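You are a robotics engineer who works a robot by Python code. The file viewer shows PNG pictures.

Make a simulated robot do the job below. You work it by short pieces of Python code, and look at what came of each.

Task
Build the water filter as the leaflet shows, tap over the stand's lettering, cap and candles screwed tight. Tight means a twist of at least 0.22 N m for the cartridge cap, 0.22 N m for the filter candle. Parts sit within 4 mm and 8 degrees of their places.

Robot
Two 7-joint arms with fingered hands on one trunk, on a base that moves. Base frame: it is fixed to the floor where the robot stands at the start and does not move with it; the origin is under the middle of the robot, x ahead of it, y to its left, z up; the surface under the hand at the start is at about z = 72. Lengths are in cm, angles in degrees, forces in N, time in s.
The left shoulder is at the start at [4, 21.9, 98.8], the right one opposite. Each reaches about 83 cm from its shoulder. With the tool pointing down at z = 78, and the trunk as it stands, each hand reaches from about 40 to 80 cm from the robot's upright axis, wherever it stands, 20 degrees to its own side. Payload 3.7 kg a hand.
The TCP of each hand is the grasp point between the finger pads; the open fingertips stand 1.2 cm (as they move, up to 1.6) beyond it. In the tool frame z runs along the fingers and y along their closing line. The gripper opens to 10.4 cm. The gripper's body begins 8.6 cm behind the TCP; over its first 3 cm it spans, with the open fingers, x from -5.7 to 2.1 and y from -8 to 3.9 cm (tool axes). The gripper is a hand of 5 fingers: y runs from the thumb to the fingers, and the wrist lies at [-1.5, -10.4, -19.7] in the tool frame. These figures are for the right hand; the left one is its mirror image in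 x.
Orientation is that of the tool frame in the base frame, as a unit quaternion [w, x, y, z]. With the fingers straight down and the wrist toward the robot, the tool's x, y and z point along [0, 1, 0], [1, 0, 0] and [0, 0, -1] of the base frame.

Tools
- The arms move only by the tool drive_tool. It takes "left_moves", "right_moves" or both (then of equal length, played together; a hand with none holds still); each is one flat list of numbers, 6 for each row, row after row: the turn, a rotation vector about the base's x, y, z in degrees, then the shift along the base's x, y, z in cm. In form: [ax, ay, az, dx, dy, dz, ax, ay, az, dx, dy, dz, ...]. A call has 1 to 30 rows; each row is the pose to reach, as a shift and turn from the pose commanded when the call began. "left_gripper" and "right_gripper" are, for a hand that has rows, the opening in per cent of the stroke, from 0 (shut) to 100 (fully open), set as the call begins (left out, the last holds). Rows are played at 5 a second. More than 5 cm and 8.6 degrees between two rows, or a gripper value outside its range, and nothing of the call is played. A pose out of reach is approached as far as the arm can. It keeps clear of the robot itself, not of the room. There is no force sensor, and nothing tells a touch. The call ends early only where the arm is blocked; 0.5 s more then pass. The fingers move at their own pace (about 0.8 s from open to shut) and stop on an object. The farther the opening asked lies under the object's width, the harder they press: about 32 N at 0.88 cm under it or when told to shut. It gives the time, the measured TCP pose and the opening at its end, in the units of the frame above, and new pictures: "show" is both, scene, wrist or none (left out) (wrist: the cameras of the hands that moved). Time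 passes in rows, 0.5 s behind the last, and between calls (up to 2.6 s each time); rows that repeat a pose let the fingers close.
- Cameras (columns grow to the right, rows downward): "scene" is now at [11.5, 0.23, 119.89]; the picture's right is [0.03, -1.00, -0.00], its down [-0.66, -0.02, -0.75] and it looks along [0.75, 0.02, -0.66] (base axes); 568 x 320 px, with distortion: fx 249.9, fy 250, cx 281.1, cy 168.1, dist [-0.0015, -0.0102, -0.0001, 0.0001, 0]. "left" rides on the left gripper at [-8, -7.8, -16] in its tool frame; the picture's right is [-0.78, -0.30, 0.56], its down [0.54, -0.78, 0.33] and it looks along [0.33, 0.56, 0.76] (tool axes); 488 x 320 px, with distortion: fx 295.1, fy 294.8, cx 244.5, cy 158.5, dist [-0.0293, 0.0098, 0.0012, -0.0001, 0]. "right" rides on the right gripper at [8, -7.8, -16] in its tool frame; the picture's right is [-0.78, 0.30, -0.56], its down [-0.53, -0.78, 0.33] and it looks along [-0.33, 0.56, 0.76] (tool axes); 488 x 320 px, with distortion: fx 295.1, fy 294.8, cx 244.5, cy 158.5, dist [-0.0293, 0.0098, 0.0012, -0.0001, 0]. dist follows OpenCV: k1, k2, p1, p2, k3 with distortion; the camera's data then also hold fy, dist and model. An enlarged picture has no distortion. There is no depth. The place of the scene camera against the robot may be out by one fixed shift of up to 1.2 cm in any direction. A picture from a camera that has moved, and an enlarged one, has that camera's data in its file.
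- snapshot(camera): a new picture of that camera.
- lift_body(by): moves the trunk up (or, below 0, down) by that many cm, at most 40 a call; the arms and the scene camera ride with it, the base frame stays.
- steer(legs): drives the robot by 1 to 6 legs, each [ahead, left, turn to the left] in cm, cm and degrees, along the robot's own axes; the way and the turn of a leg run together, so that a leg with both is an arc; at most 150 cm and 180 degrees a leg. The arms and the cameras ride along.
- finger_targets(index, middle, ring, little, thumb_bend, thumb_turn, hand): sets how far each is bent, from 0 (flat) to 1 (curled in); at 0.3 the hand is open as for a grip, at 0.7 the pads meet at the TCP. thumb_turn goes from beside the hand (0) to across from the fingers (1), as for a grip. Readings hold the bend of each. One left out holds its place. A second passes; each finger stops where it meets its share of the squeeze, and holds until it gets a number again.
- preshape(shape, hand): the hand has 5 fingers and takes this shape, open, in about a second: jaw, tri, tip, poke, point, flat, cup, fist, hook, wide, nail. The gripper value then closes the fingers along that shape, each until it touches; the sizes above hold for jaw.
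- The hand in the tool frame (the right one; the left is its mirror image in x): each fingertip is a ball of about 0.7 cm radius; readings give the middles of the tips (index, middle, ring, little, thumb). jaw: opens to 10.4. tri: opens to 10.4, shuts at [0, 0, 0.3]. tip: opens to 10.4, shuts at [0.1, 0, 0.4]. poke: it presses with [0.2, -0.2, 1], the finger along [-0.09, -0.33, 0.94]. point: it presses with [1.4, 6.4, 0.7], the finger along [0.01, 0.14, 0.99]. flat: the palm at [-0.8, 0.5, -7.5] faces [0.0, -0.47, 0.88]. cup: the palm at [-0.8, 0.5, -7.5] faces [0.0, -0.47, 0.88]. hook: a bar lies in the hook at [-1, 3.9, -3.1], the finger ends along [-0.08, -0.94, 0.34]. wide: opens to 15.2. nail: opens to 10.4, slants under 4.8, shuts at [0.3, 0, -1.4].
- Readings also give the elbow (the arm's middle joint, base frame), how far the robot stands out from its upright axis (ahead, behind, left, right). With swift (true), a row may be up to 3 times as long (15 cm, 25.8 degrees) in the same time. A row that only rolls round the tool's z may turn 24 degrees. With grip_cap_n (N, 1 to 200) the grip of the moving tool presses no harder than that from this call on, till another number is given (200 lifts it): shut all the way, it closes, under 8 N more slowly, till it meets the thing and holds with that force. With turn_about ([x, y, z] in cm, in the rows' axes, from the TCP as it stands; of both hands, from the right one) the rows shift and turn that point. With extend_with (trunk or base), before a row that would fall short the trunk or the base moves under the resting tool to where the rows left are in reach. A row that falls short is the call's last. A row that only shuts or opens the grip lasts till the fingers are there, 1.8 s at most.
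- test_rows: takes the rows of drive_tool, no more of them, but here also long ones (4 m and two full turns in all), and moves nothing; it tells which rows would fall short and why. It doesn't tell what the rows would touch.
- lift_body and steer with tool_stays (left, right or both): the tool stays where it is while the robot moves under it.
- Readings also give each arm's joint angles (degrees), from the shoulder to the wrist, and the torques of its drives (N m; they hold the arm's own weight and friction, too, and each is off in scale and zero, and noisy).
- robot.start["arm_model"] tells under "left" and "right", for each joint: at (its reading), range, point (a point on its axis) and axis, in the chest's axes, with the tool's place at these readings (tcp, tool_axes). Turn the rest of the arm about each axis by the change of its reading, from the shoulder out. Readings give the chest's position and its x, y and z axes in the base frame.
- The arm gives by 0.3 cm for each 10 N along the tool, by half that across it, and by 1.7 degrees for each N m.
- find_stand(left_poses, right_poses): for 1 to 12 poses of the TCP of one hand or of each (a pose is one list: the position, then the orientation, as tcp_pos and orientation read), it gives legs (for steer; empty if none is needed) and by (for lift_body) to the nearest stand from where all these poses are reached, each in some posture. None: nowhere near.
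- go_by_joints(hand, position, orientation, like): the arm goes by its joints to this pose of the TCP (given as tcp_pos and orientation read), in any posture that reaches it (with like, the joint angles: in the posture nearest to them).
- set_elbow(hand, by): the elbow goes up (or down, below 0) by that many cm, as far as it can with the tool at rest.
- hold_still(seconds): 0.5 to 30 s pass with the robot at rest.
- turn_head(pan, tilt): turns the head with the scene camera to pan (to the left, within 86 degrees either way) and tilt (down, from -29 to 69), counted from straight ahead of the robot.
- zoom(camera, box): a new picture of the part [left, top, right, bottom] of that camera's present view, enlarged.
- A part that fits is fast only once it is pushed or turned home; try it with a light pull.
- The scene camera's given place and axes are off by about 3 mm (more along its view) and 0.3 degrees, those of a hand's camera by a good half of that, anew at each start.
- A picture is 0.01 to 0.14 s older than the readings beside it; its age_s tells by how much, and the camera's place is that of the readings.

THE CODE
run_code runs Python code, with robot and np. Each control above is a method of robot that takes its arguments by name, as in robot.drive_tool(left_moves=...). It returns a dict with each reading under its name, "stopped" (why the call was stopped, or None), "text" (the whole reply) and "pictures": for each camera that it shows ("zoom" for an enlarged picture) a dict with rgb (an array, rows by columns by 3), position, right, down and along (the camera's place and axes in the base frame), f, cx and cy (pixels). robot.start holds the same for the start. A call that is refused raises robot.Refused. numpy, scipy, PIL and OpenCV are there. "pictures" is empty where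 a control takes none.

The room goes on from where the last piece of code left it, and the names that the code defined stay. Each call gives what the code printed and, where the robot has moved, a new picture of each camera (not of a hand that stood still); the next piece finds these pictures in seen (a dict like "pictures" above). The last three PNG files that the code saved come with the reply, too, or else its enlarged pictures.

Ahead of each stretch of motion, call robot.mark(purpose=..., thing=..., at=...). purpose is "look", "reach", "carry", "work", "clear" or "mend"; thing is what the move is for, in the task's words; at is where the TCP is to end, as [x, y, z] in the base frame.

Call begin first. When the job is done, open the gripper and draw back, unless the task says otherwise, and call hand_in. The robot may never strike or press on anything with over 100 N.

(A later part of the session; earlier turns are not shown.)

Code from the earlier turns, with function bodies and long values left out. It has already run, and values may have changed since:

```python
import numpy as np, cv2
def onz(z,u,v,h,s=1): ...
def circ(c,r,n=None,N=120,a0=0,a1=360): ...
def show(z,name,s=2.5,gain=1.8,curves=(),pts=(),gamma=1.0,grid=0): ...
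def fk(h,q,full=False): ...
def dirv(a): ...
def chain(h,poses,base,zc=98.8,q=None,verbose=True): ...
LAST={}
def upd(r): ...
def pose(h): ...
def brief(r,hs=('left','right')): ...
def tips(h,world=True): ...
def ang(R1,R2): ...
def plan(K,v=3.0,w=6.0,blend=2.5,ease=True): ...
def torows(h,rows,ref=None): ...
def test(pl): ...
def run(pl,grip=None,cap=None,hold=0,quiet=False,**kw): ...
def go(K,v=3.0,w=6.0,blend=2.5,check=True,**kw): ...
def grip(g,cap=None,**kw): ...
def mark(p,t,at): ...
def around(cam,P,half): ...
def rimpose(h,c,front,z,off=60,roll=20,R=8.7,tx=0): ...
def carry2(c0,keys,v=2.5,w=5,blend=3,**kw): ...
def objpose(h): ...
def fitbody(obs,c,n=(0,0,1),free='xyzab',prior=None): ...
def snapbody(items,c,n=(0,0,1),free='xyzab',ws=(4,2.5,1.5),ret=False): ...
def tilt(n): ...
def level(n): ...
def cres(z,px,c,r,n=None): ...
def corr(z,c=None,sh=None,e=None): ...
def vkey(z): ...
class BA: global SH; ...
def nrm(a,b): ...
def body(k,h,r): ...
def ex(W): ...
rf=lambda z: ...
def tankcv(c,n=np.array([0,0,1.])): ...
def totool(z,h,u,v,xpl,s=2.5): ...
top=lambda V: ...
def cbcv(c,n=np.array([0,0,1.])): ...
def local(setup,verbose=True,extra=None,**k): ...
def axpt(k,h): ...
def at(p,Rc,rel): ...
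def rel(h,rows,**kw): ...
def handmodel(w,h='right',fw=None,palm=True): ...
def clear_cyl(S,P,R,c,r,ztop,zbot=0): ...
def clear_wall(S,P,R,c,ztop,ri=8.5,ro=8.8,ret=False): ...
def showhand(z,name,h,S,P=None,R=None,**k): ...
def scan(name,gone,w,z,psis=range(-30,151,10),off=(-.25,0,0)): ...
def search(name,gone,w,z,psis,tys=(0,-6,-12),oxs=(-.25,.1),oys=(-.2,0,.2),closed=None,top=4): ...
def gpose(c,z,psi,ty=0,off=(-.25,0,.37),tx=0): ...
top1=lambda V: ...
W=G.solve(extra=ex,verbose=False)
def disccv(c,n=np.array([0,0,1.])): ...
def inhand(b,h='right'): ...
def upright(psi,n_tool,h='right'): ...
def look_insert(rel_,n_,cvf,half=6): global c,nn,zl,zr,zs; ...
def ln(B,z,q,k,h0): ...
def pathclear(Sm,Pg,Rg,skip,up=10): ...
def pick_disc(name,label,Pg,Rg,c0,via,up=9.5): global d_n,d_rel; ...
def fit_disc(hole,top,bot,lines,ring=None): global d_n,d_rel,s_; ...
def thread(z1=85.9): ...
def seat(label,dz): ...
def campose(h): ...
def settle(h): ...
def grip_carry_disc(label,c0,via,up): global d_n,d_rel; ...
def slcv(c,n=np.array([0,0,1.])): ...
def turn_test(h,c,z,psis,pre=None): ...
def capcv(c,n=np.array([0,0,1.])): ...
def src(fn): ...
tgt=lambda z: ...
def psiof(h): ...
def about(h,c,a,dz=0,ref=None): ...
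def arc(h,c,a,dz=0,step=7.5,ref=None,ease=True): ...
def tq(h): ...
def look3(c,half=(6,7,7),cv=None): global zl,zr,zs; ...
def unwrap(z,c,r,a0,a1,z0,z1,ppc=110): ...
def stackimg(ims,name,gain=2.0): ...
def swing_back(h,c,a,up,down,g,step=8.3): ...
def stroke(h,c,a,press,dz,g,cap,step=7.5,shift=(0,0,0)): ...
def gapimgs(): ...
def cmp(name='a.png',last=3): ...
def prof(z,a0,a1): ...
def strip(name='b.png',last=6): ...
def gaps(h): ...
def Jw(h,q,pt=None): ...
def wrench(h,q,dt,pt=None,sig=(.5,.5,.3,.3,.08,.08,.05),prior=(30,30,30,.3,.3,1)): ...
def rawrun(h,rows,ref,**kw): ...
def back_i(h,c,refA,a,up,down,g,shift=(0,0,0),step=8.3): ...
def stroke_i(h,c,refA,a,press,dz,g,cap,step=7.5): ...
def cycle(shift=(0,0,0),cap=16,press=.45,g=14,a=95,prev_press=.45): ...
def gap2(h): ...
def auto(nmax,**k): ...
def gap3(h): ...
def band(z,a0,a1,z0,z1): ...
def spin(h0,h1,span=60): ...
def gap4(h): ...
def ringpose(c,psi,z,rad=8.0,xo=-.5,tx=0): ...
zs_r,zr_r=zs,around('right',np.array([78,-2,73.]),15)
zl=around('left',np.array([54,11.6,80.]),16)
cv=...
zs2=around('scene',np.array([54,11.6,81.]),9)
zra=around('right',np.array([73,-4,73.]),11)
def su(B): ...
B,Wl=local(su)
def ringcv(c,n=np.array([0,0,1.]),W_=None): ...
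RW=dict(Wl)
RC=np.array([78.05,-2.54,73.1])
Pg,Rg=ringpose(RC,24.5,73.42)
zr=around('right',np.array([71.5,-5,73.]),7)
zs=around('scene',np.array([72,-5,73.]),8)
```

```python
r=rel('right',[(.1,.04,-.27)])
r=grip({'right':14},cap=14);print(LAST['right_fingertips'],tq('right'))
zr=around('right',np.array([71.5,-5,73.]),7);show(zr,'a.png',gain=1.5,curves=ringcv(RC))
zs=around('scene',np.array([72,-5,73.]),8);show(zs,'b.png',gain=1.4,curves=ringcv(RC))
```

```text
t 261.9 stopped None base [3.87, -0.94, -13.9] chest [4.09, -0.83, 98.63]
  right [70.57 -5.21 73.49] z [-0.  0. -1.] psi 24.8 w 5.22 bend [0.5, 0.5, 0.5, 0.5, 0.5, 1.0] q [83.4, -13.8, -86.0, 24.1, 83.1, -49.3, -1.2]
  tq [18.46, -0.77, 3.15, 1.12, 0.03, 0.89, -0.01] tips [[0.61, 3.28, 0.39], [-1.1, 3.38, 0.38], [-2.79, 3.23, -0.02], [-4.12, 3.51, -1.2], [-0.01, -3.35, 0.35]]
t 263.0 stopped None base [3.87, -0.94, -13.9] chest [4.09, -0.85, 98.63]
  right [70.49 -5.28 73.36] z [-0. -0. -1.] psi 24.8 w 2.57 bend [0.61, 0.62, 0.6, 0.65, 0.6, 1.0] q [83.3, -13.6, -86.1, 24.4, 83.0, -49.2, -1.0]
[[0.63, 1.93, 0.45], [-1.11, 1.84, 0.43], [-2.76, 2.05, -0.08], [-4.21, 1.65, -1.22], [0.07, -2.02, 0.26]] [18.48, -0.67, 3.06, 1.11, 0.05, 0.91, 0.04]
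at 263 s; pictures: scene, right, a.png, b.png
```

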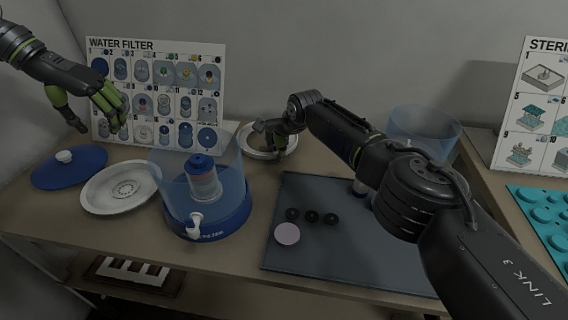

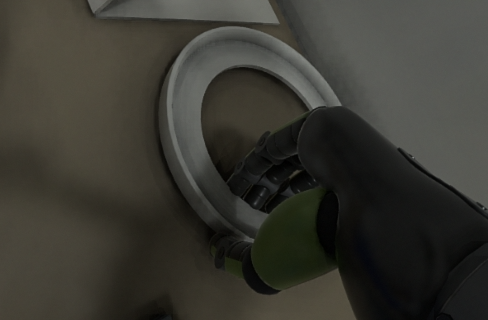

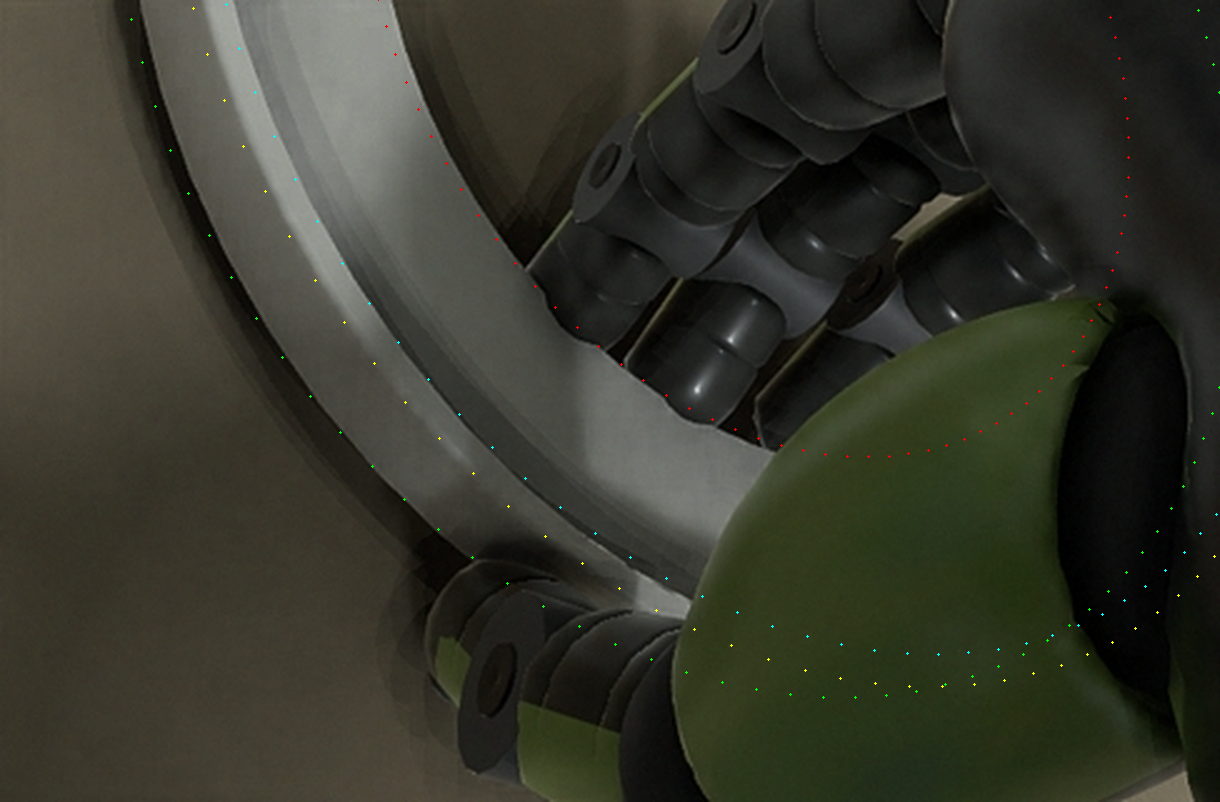

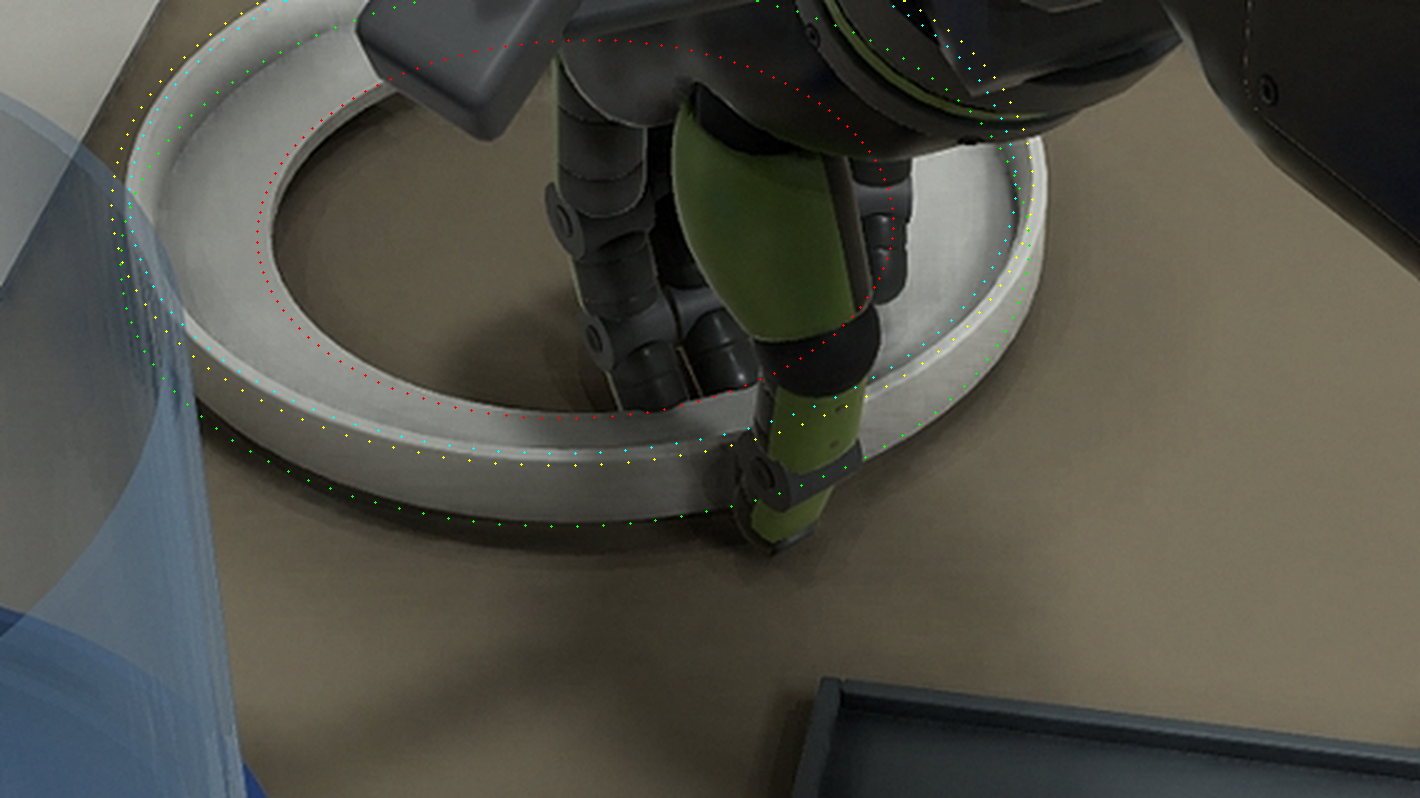

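```python
P,R=pose('right');RC=np.array([78.15,-2.7,73.1]);r_rel=R.T@(RC-P);r_n=R.T@np.array([0,0,1.])
mark('carry','white ring',[48.2,5.9,89.3])
r=go({'right':[(P+[0,-.5,3.5],R)]},v=.9,blend=2.5,grip={'right':10},cap=20)
P,R=pose('right');c=P+R@r_rel;print(c,LAST['right_fingertips'])
zr=around('right',c+[-2,0,0],13);show(zr,'a.png',gain=1.5,curves=ringcv(c,R@r_n))
zs=around('scene',c,13);show(zs,'b.png',gain=1.4,curves=ringcv(c,R@r_n))
```

```text
t 264.8 stopped None base [3.87, -0.94, -13.9] chest [4.1, -0.86, 98.64]
  right [70.52 -5.8  76.82] z [-0. -0. -1.] psi 24.8 w 2.14 bend [0.61, 0.62, 0.61, 0.66, 0.6, 1.0] q [86.6, -11.7, -84.6, 27.7, 82.8, -52.8, 0.6]
[78.18 -3.22 76.56] [[0.54, 1.96, 0.35], [-1.0, 1.65, 0.39], [-2.66, 1.98, 0.04], [-4.23, 1.56, -1.18], [0.05, -1.9, 0.22]]
at 265 s; pictures: scene, right, a.png, b.png
```

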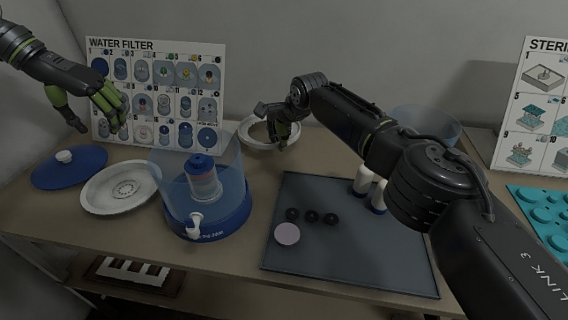

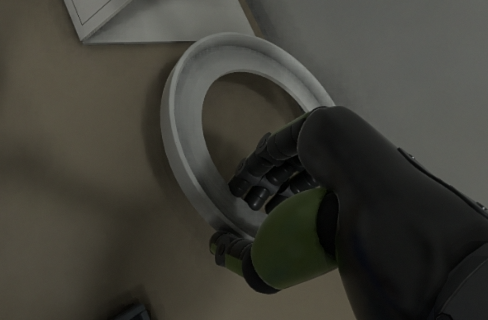

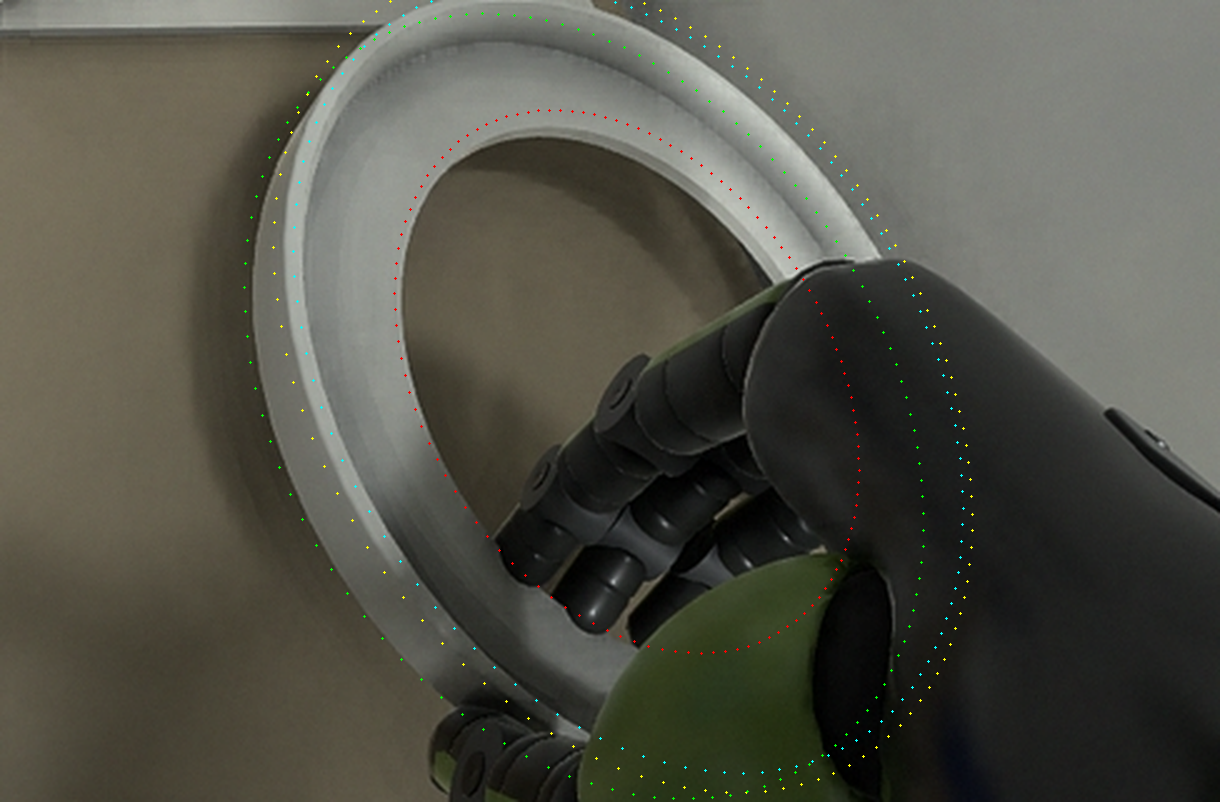

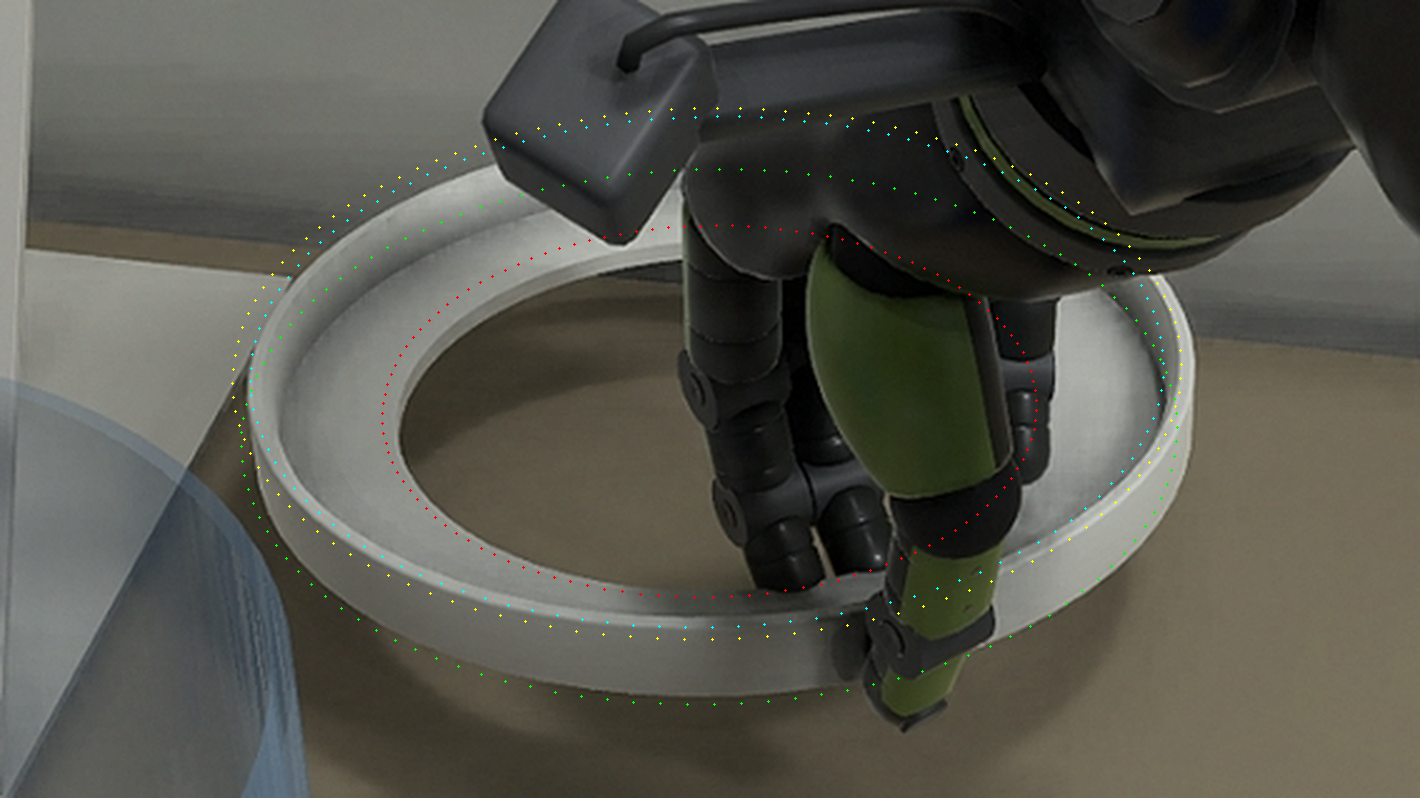

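```python
def ringfix(B):
    for k in('ri','ro','rw','ht','hb','hi'):B.var(k,RW[k],.01)
def su(B):
    B.var('rg',[*c,2,1]);ringfix(B)
    B.ci(zs,[(400,440),(415,490),(460,537),(530,570),(620,592),(700,597),(680,243),(600,257),(520,284),(450,328),(410,380)],body('rg',0,'ri'),name='s in')
    B.ci(zs,[(275,525),(340,598),(420,644),(520,677),(620,692),(720,695),(820,688),(1020,628),(1100,580),(1160,520)],body('rg','hb','ro'),name='s out low')
    B.ci(zs,[(249,385),(265,320),(320,252),(400,200),(480,166),(1165,290),(1190,340)],body('rg','ht','ro'),name='s top far')
    B.ci(zr,[(402,300),(408,380),(440,465),(480,525)],body('rg',0,'ri'),name='r in')
    B.ci(zr,[(450,167),(500,141),(560,139),(630,160),(700,205),(760,268)],body('rg','hi','ri'),name='r in low')
    B.ci(zr,[(266,200),(253,280),(260,380),(290,480),(340,575),(400,655),(440,695)],body('rg','hb','ro'),name='r out low')
    B.ci(zr,[(330,75),(380,28),(440,3),(620,20),(700,65),(780,135),(850,215)],body('rg','ht','ro'),name='r top')
B,Wl=local(su);b=Wl['rg'];r_rel,r_n=inhand(b)
show(B.view(zr),'a.png',gain=1.5,curves=ringcv(b[:3],nrm(*b[3:])))
zk=around('scene',np.array([54,11.6,88.]),13);zkl=around('left',np.array([54,11.6,88.]),14)
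cv=[circ([53.94,11.53,88.63],8.8),circ([53.94,11.53,88.63],8.5)]
show(zk,'b.png',curves=cv);show(zkl,'c.png',curves=cv)
```

```text
cost 24.3 n 70
  rg [78.32 -3.41 76.16  1.95  0.61] +- [0.07 0.06 0.07 0.14 0.17]
  ri [6.59] +- [0.01]
  ro [9.43] +- [0.01]
  rw [9.08] +- [0.01]
  ht [1.2] +- [0.01]
  hb [-0.31] +- [0.01]
  hi [-0.39] +- [0.01]
  worst [('scene', 's in', 1.2), ('right', 'r in', 0.9), ('right', 'r top', 0.8), ('scene', 's top far', 0.8), ('scene', 's out low', 0.5)]
in tool [-1.11  8.08  0.65] [-0.01  0.03 -1.  ]
at 265 s; pictures: a.png, b.png, c.png
```

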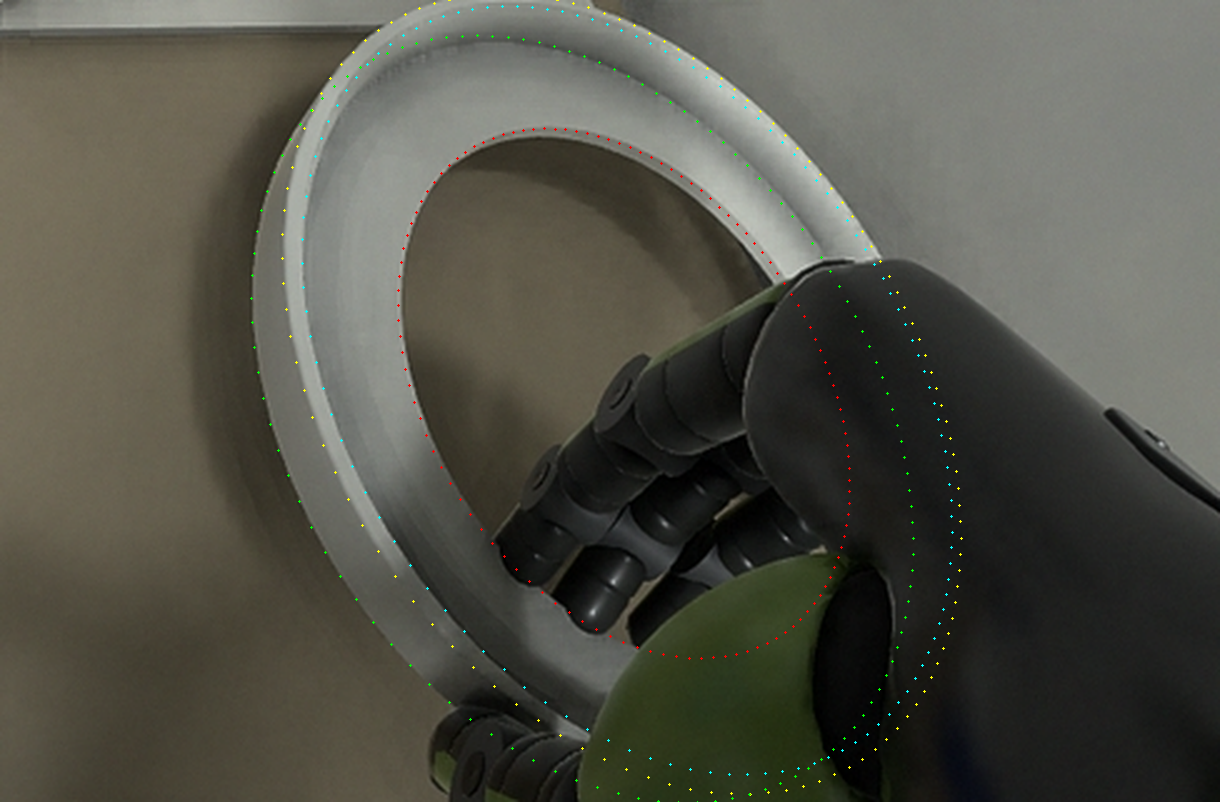

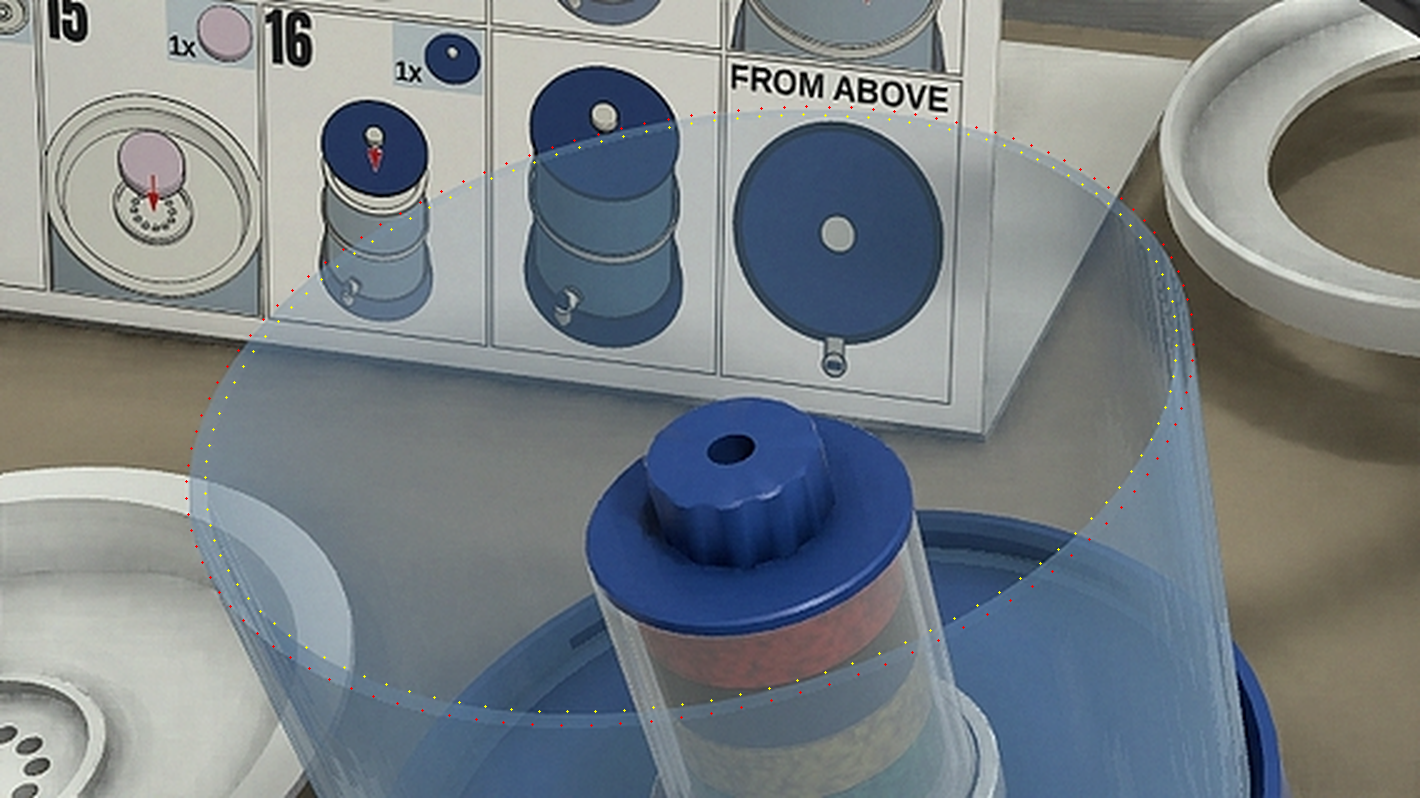

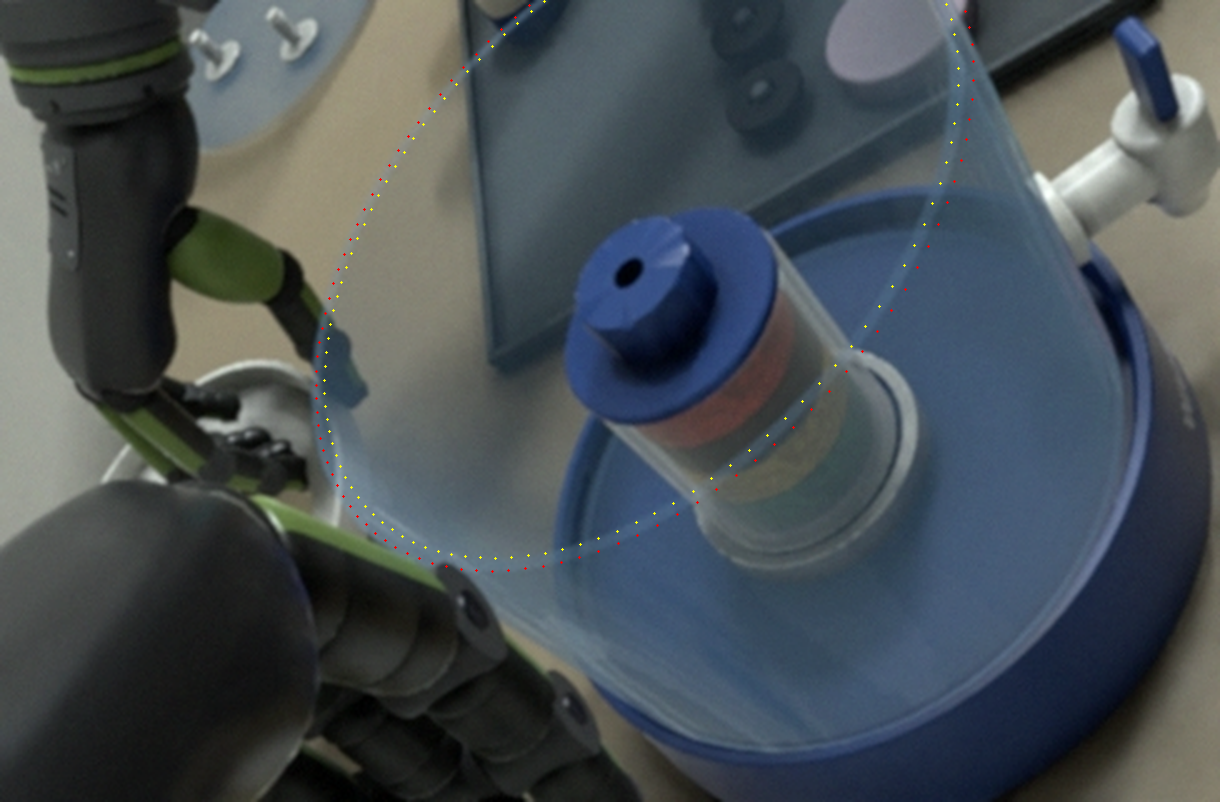

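```python
print('leaflet corner',onz(zk,985,437,72.1,2.5),onz(zk,0,315,72.1,2.5))
LT=np.array([53.94,11.53,88.62])
def rp(c,psi): return at(c,upright(psi,r_n),r_rel)
K=[rp([74,-6.5,85],26),rp([68,-4.5,92.5],30),rp([58,6,92.8],38),rp(LT+[0,0,2.2],40)]
pl=plan({'right':K},v=[2.6,2.8,2.8,1.8],w=5,blend=3);print(test(pl)[:100],len(pl['right']))
lf=onz(zk,985,437,72.1,2.5)
S=handmodel(2.3)
for p,q in pl['right']:
    c=p+q@r_rel;print(np.round(c,1),'leaflet %.1f'%(np.linalg.norm(c[:2]-lf[:2])-9.43),'tank radial %.1f'%(np.linalg.norm(c[:2]-LT[:2])-18.25),'above %.1f'%(c[2]-1-88.63),'hand %.1f'%clear_wall(S,p,q,LT,88.63))
```

```text
leaflet corner [71.73 10.94 72.1 ] [78.99 39.67 72.1 ]
every row is in reach
right fingertips at the last pose, as now bent (base frame): [[48.3, 8.8, 90.9 19
[78.1 -3.6 76.6] leaflet 6.4 tank radial 10.3 above -13.1 hand 5.7
[77.6 -4.  77.7] leaflet 6.6 tank radial 10.0 above -11.9 hand 6.6
[76.7 -4.6 79.5] leaflet 6.9 tank radial 9.6 above -10.1 hand 8.2
[75.6 -5.4 81.8] leaflet 7.3 tank radial 9.2 above -7.8 hand 10.3
[74.3 -5.9 84.1] leaflet 7.6 tank radial 8.6 above -5.6 hand 12.4
[72.9 -5.9 86.3] leaflet 7.5 tank radial 7.5 above -3.4 hand 13.0
[71.2 -5.6 88.5] leaflet 7.1 tank radial 6.1 above -1.2 hand 11.9
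[69.5 -4.9 90.5] leaflet 6.5 tank radial 4.3 above 0.8 hand 10.7
[67.6 -3.7 91.8] leaflet 5.7 tank radial 2.2 above 2.2 hand 9.3
[65.6 -1.9 92.5] leaflet 4.8 tank radial -0.4 above 2.9 hand 7.6
[63.6  0.2 92.6] leaflet 4.1 tank radial -3.4 above 3.0 hand 5.6
[61.5  2.4 92.7] leaflet 3.9 tank radial -6.4 above 3.1 hand 4.1
[59.5  4.5 92.7] leaflet 4.4 tank radial -9.2 above 3.1 hand 3.3
[57.9  6.3 92.5] leaflet 5.2 tank radial -11.7 above 2.9 hand 3.1
[56.6  7.9 92.1] leaflet 6.0 tank radial -13.8 above 2.5 hand 2.8
[55.5  9.4 91.6] leaflet 6.9 tank radial -15.6 above 2.0 hand 2.4
[54.7 10.5 91.2] leaflet 7.6 tank radial -17.0 above 1.5 hand 2.0
[54.1 11.3 90.9] leaflet 8.2 tank radial -17.9 above 1.3 hand 1.7
[53.9 11.5 90.8] leaflet 8.4 tank radial -18.2 above 1.2 hand 1.6
at 265 s; pictures: scene
```

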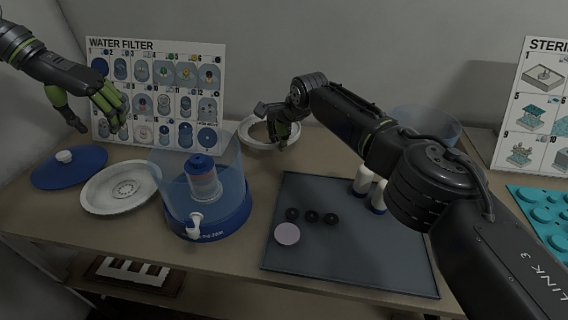

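```python
mark('carry','white ring',K[-1][0]-[0,0,1.8])
r=run(pl);P,R=pose('right');c=P+R@r_rel;print(c,LAST['right_fingertips'])
zr=around('right',c+[-1,0,-1],13);zs=around('scene',c+[0,0,-1],14);zl=around('left',c+[0,0,-1],15)
cv=ringcv(c,R@r_n)[:3]+[circ(LT,8.8)]
for z,nm in((zr,'a'),(zs,'b'),(zl,'c')): show(z,nm+'.png',curves=cv,gain=1.5)
```

```text
t 269.7 stopped None base [3.87, -0.94, -13.9] chest [4.04, -0.84, 98.6]
  right [47.23  7.02 91.2 ] z [ 0.03  0.02 -1.  ] psi 39.7 w 2.13 bend [0.61, 0.62, 0.61, 0.66, 0.62, 1.0] q [104.7, 1.8, -82.8, 94.1, 78.9, -67.2, 44.4]
[54.17 11.34 90.8 ] [[0.69, 1.87, 0.36], [-1.14, 1.79, 0.4], [-2.67, 1.94, -0.08], [-4.23, 1.56, -1.18], [-0.11, -1.9, 0.2]]
at 270 s; pictures: scene, right, a.png, b.png, c.png
```

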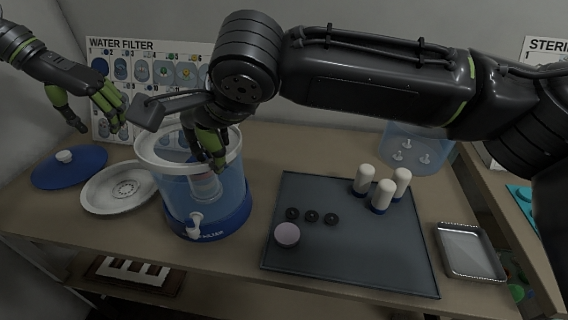

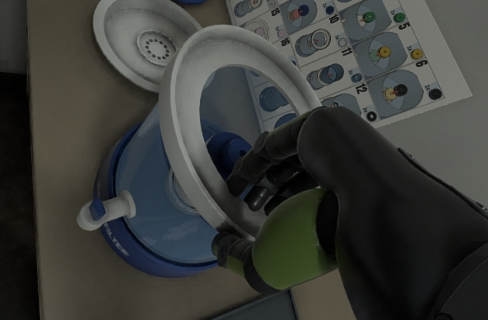

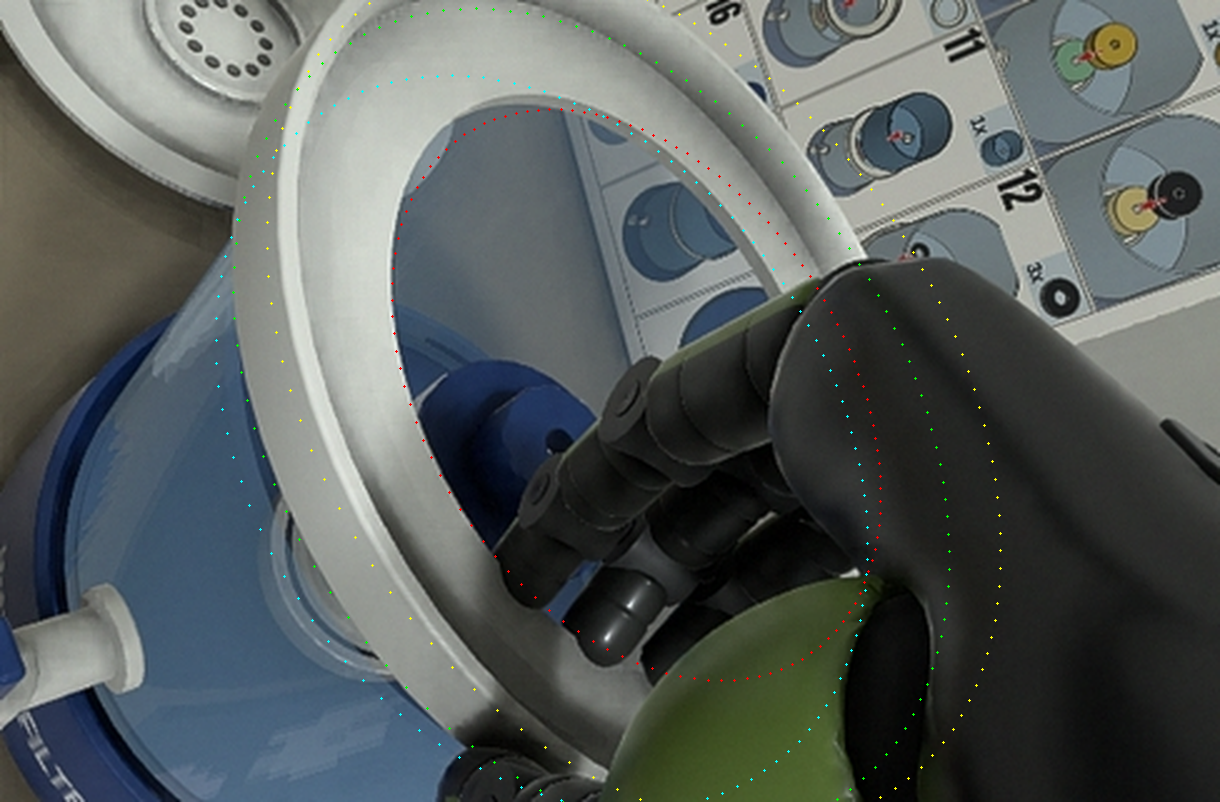

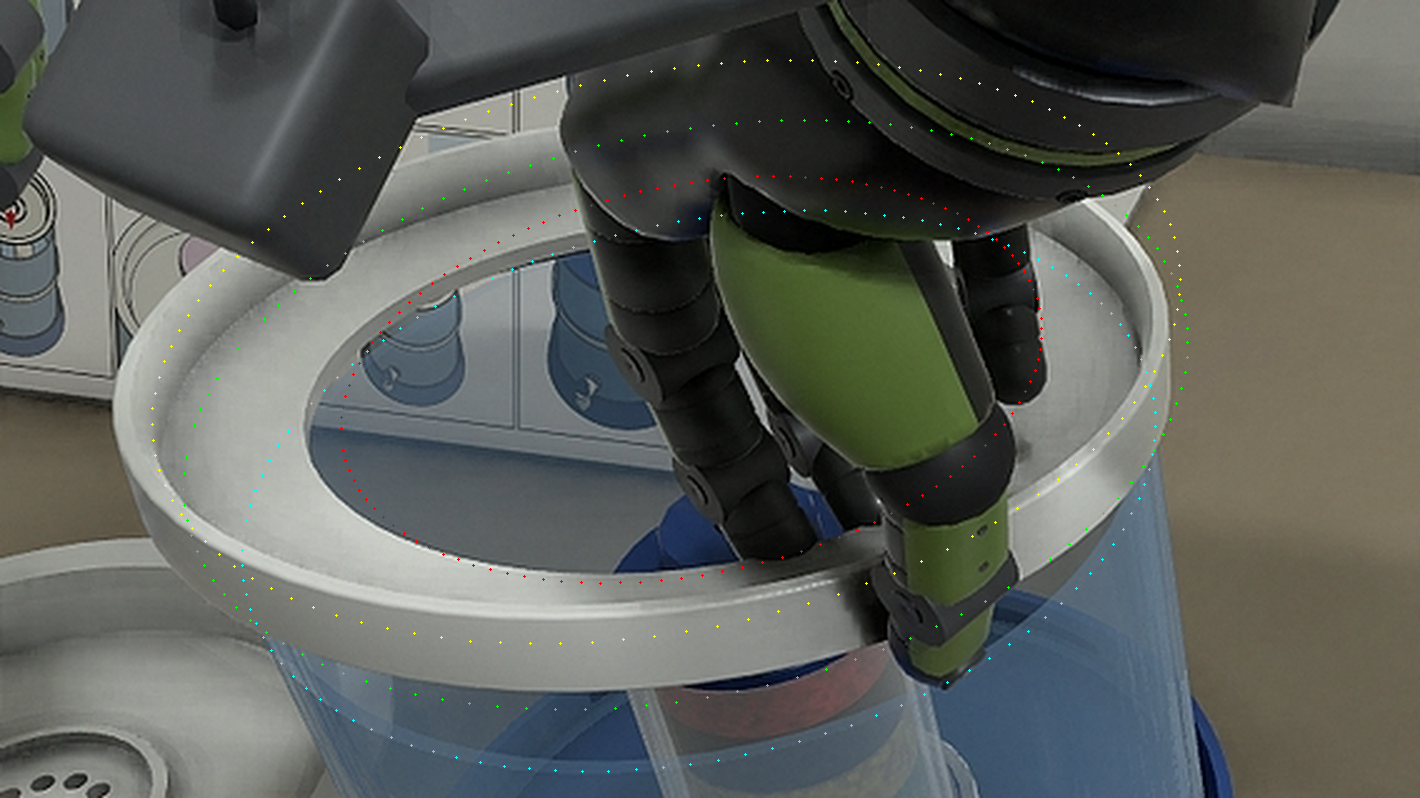

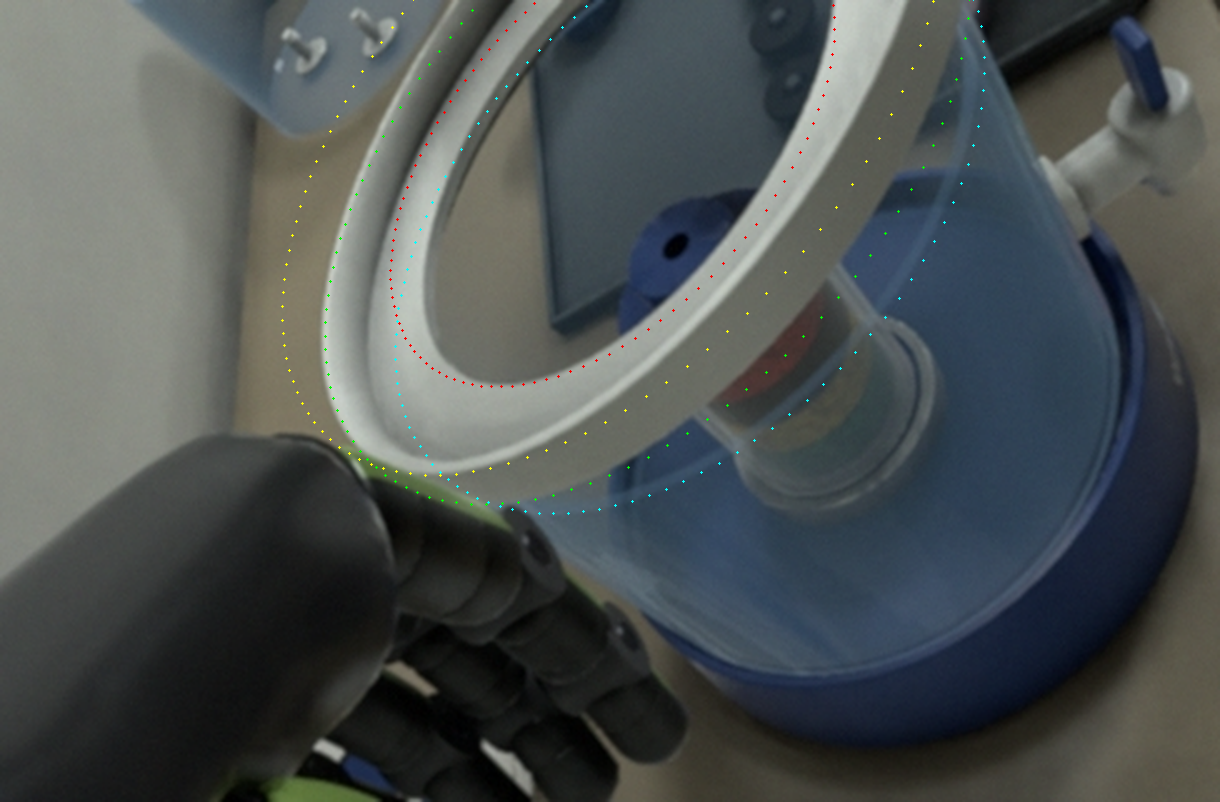

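```python
def su(B):
    B.var('rg',[*c,2,1]);ringfix(B);B.var('lt',LT,.1)
    B.ci(zs,[(306,430),(325,485),(380,533),(460,562),(560,575),(660,572),(325,378),(380,315),(460,268),(560,236)],body('rg',0,'ri'),name='s in')
    B.ci(zs,[(160,555),(220,615),(320,662),(440,686),(560,691),(700,684),(820,660),(1060,572),(1130,495)],body('rg','hb','ro'),name='s out low')
    B.ci(zs,[(113,410),(130,345),(190,270),(440,152),(540,129),(1120,220),(1160,285)],body('rg','ht','ro'),name='s top far')
    B.ci(zs,[(320,603),(440,617),(560,619),(700,612),(820,592)],body('rg','ht','ro'),name='s top near')
    B.ci(zr,[(392,280),(400,365),(425,445),(465,515)],body('rg',0,'ri'),name='r in')
    B.ci(zr,[(460,117),(510,105),(570,111),(640,145),(710,205),(760,280)],body('rg','hi','ri'),name='r in low')
    B.ci(zr,[(250,135),(234,220),(240,340),(270,465),(320,580),(380,665),(450,735)],body('rg','hb','ro'),name='r out low')
    B.ci(zr,[(315,35),(700,40),(780,128),(840,215)],body('rg','ht','ro'),name='r top')
    B.ci(zl,[(450,0),(390,105),(340,220),(322,330),(335,420),(370,462)],body('rg','ht','ro'),name='l top')
    B.ci(zl,[(520,502),(600,478),(700,412),(800,305),(880,200),(940,80)],body('rg','hb','ro'),name='l low')
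    B.ci(zl,[(430,320),(455,370),(510,385),(590,360),(680,293),(760,190),(815,85)],body('rg',0,'ri'),name='l in')
    B.ci(zs,[(300,686),(400,742),(500,765),(600,770),(700,762),(800,742),(900,705),(1000,650)],body('lt',0,8.79),name='s rim')
    B.ci(zl,[(580,513),(680,487),(780,425),(870,335),(935,225),(973,110)],body('lt',0,8.79),name='l rim')
B,Wl=local(su);b=Wl['rg'];r_rel,r_n=inhand(b)
cv=ringcv(b[:3],nrm(*b[3:]))[:3]+[circ(Wl['lt'],8.8)]
for z,nm in((zr,'a'),(zs,'b'),(zl,'c')): show(B.view(z),nm+'.png',curves=cv,gain=1.5)
```

```text
cost 78.8 n 112
  rg [53.71 11.57 90.76  5.96 -3.91] +- [0.04 0.04 0.04 0.1  0.11]
  ri [6.59] +- [0.01]
  ro [9.44] +- [0.01]
  rw [9.08] +- [0.01]
  ht [1.19] +- [0.01]
  hb [-0.31] +- [0.01]
  hi [-0.39] +- [0.01]
  lt [54.09 11.53 88.56] +- [0.04 0.04 0.05]
  worst [('scene', 's top near', 2.0), ('right', 'r top', 1.8), ('scene', 's out low', 1.7), ('scene', 's in', 1.0), ('left', 'l low', 1.0)]
in tool [-0.63  7.87  0.68] [-0.12  0.07 -0.99]
at 270 s; pictures: a.png, b.png, c.png
```

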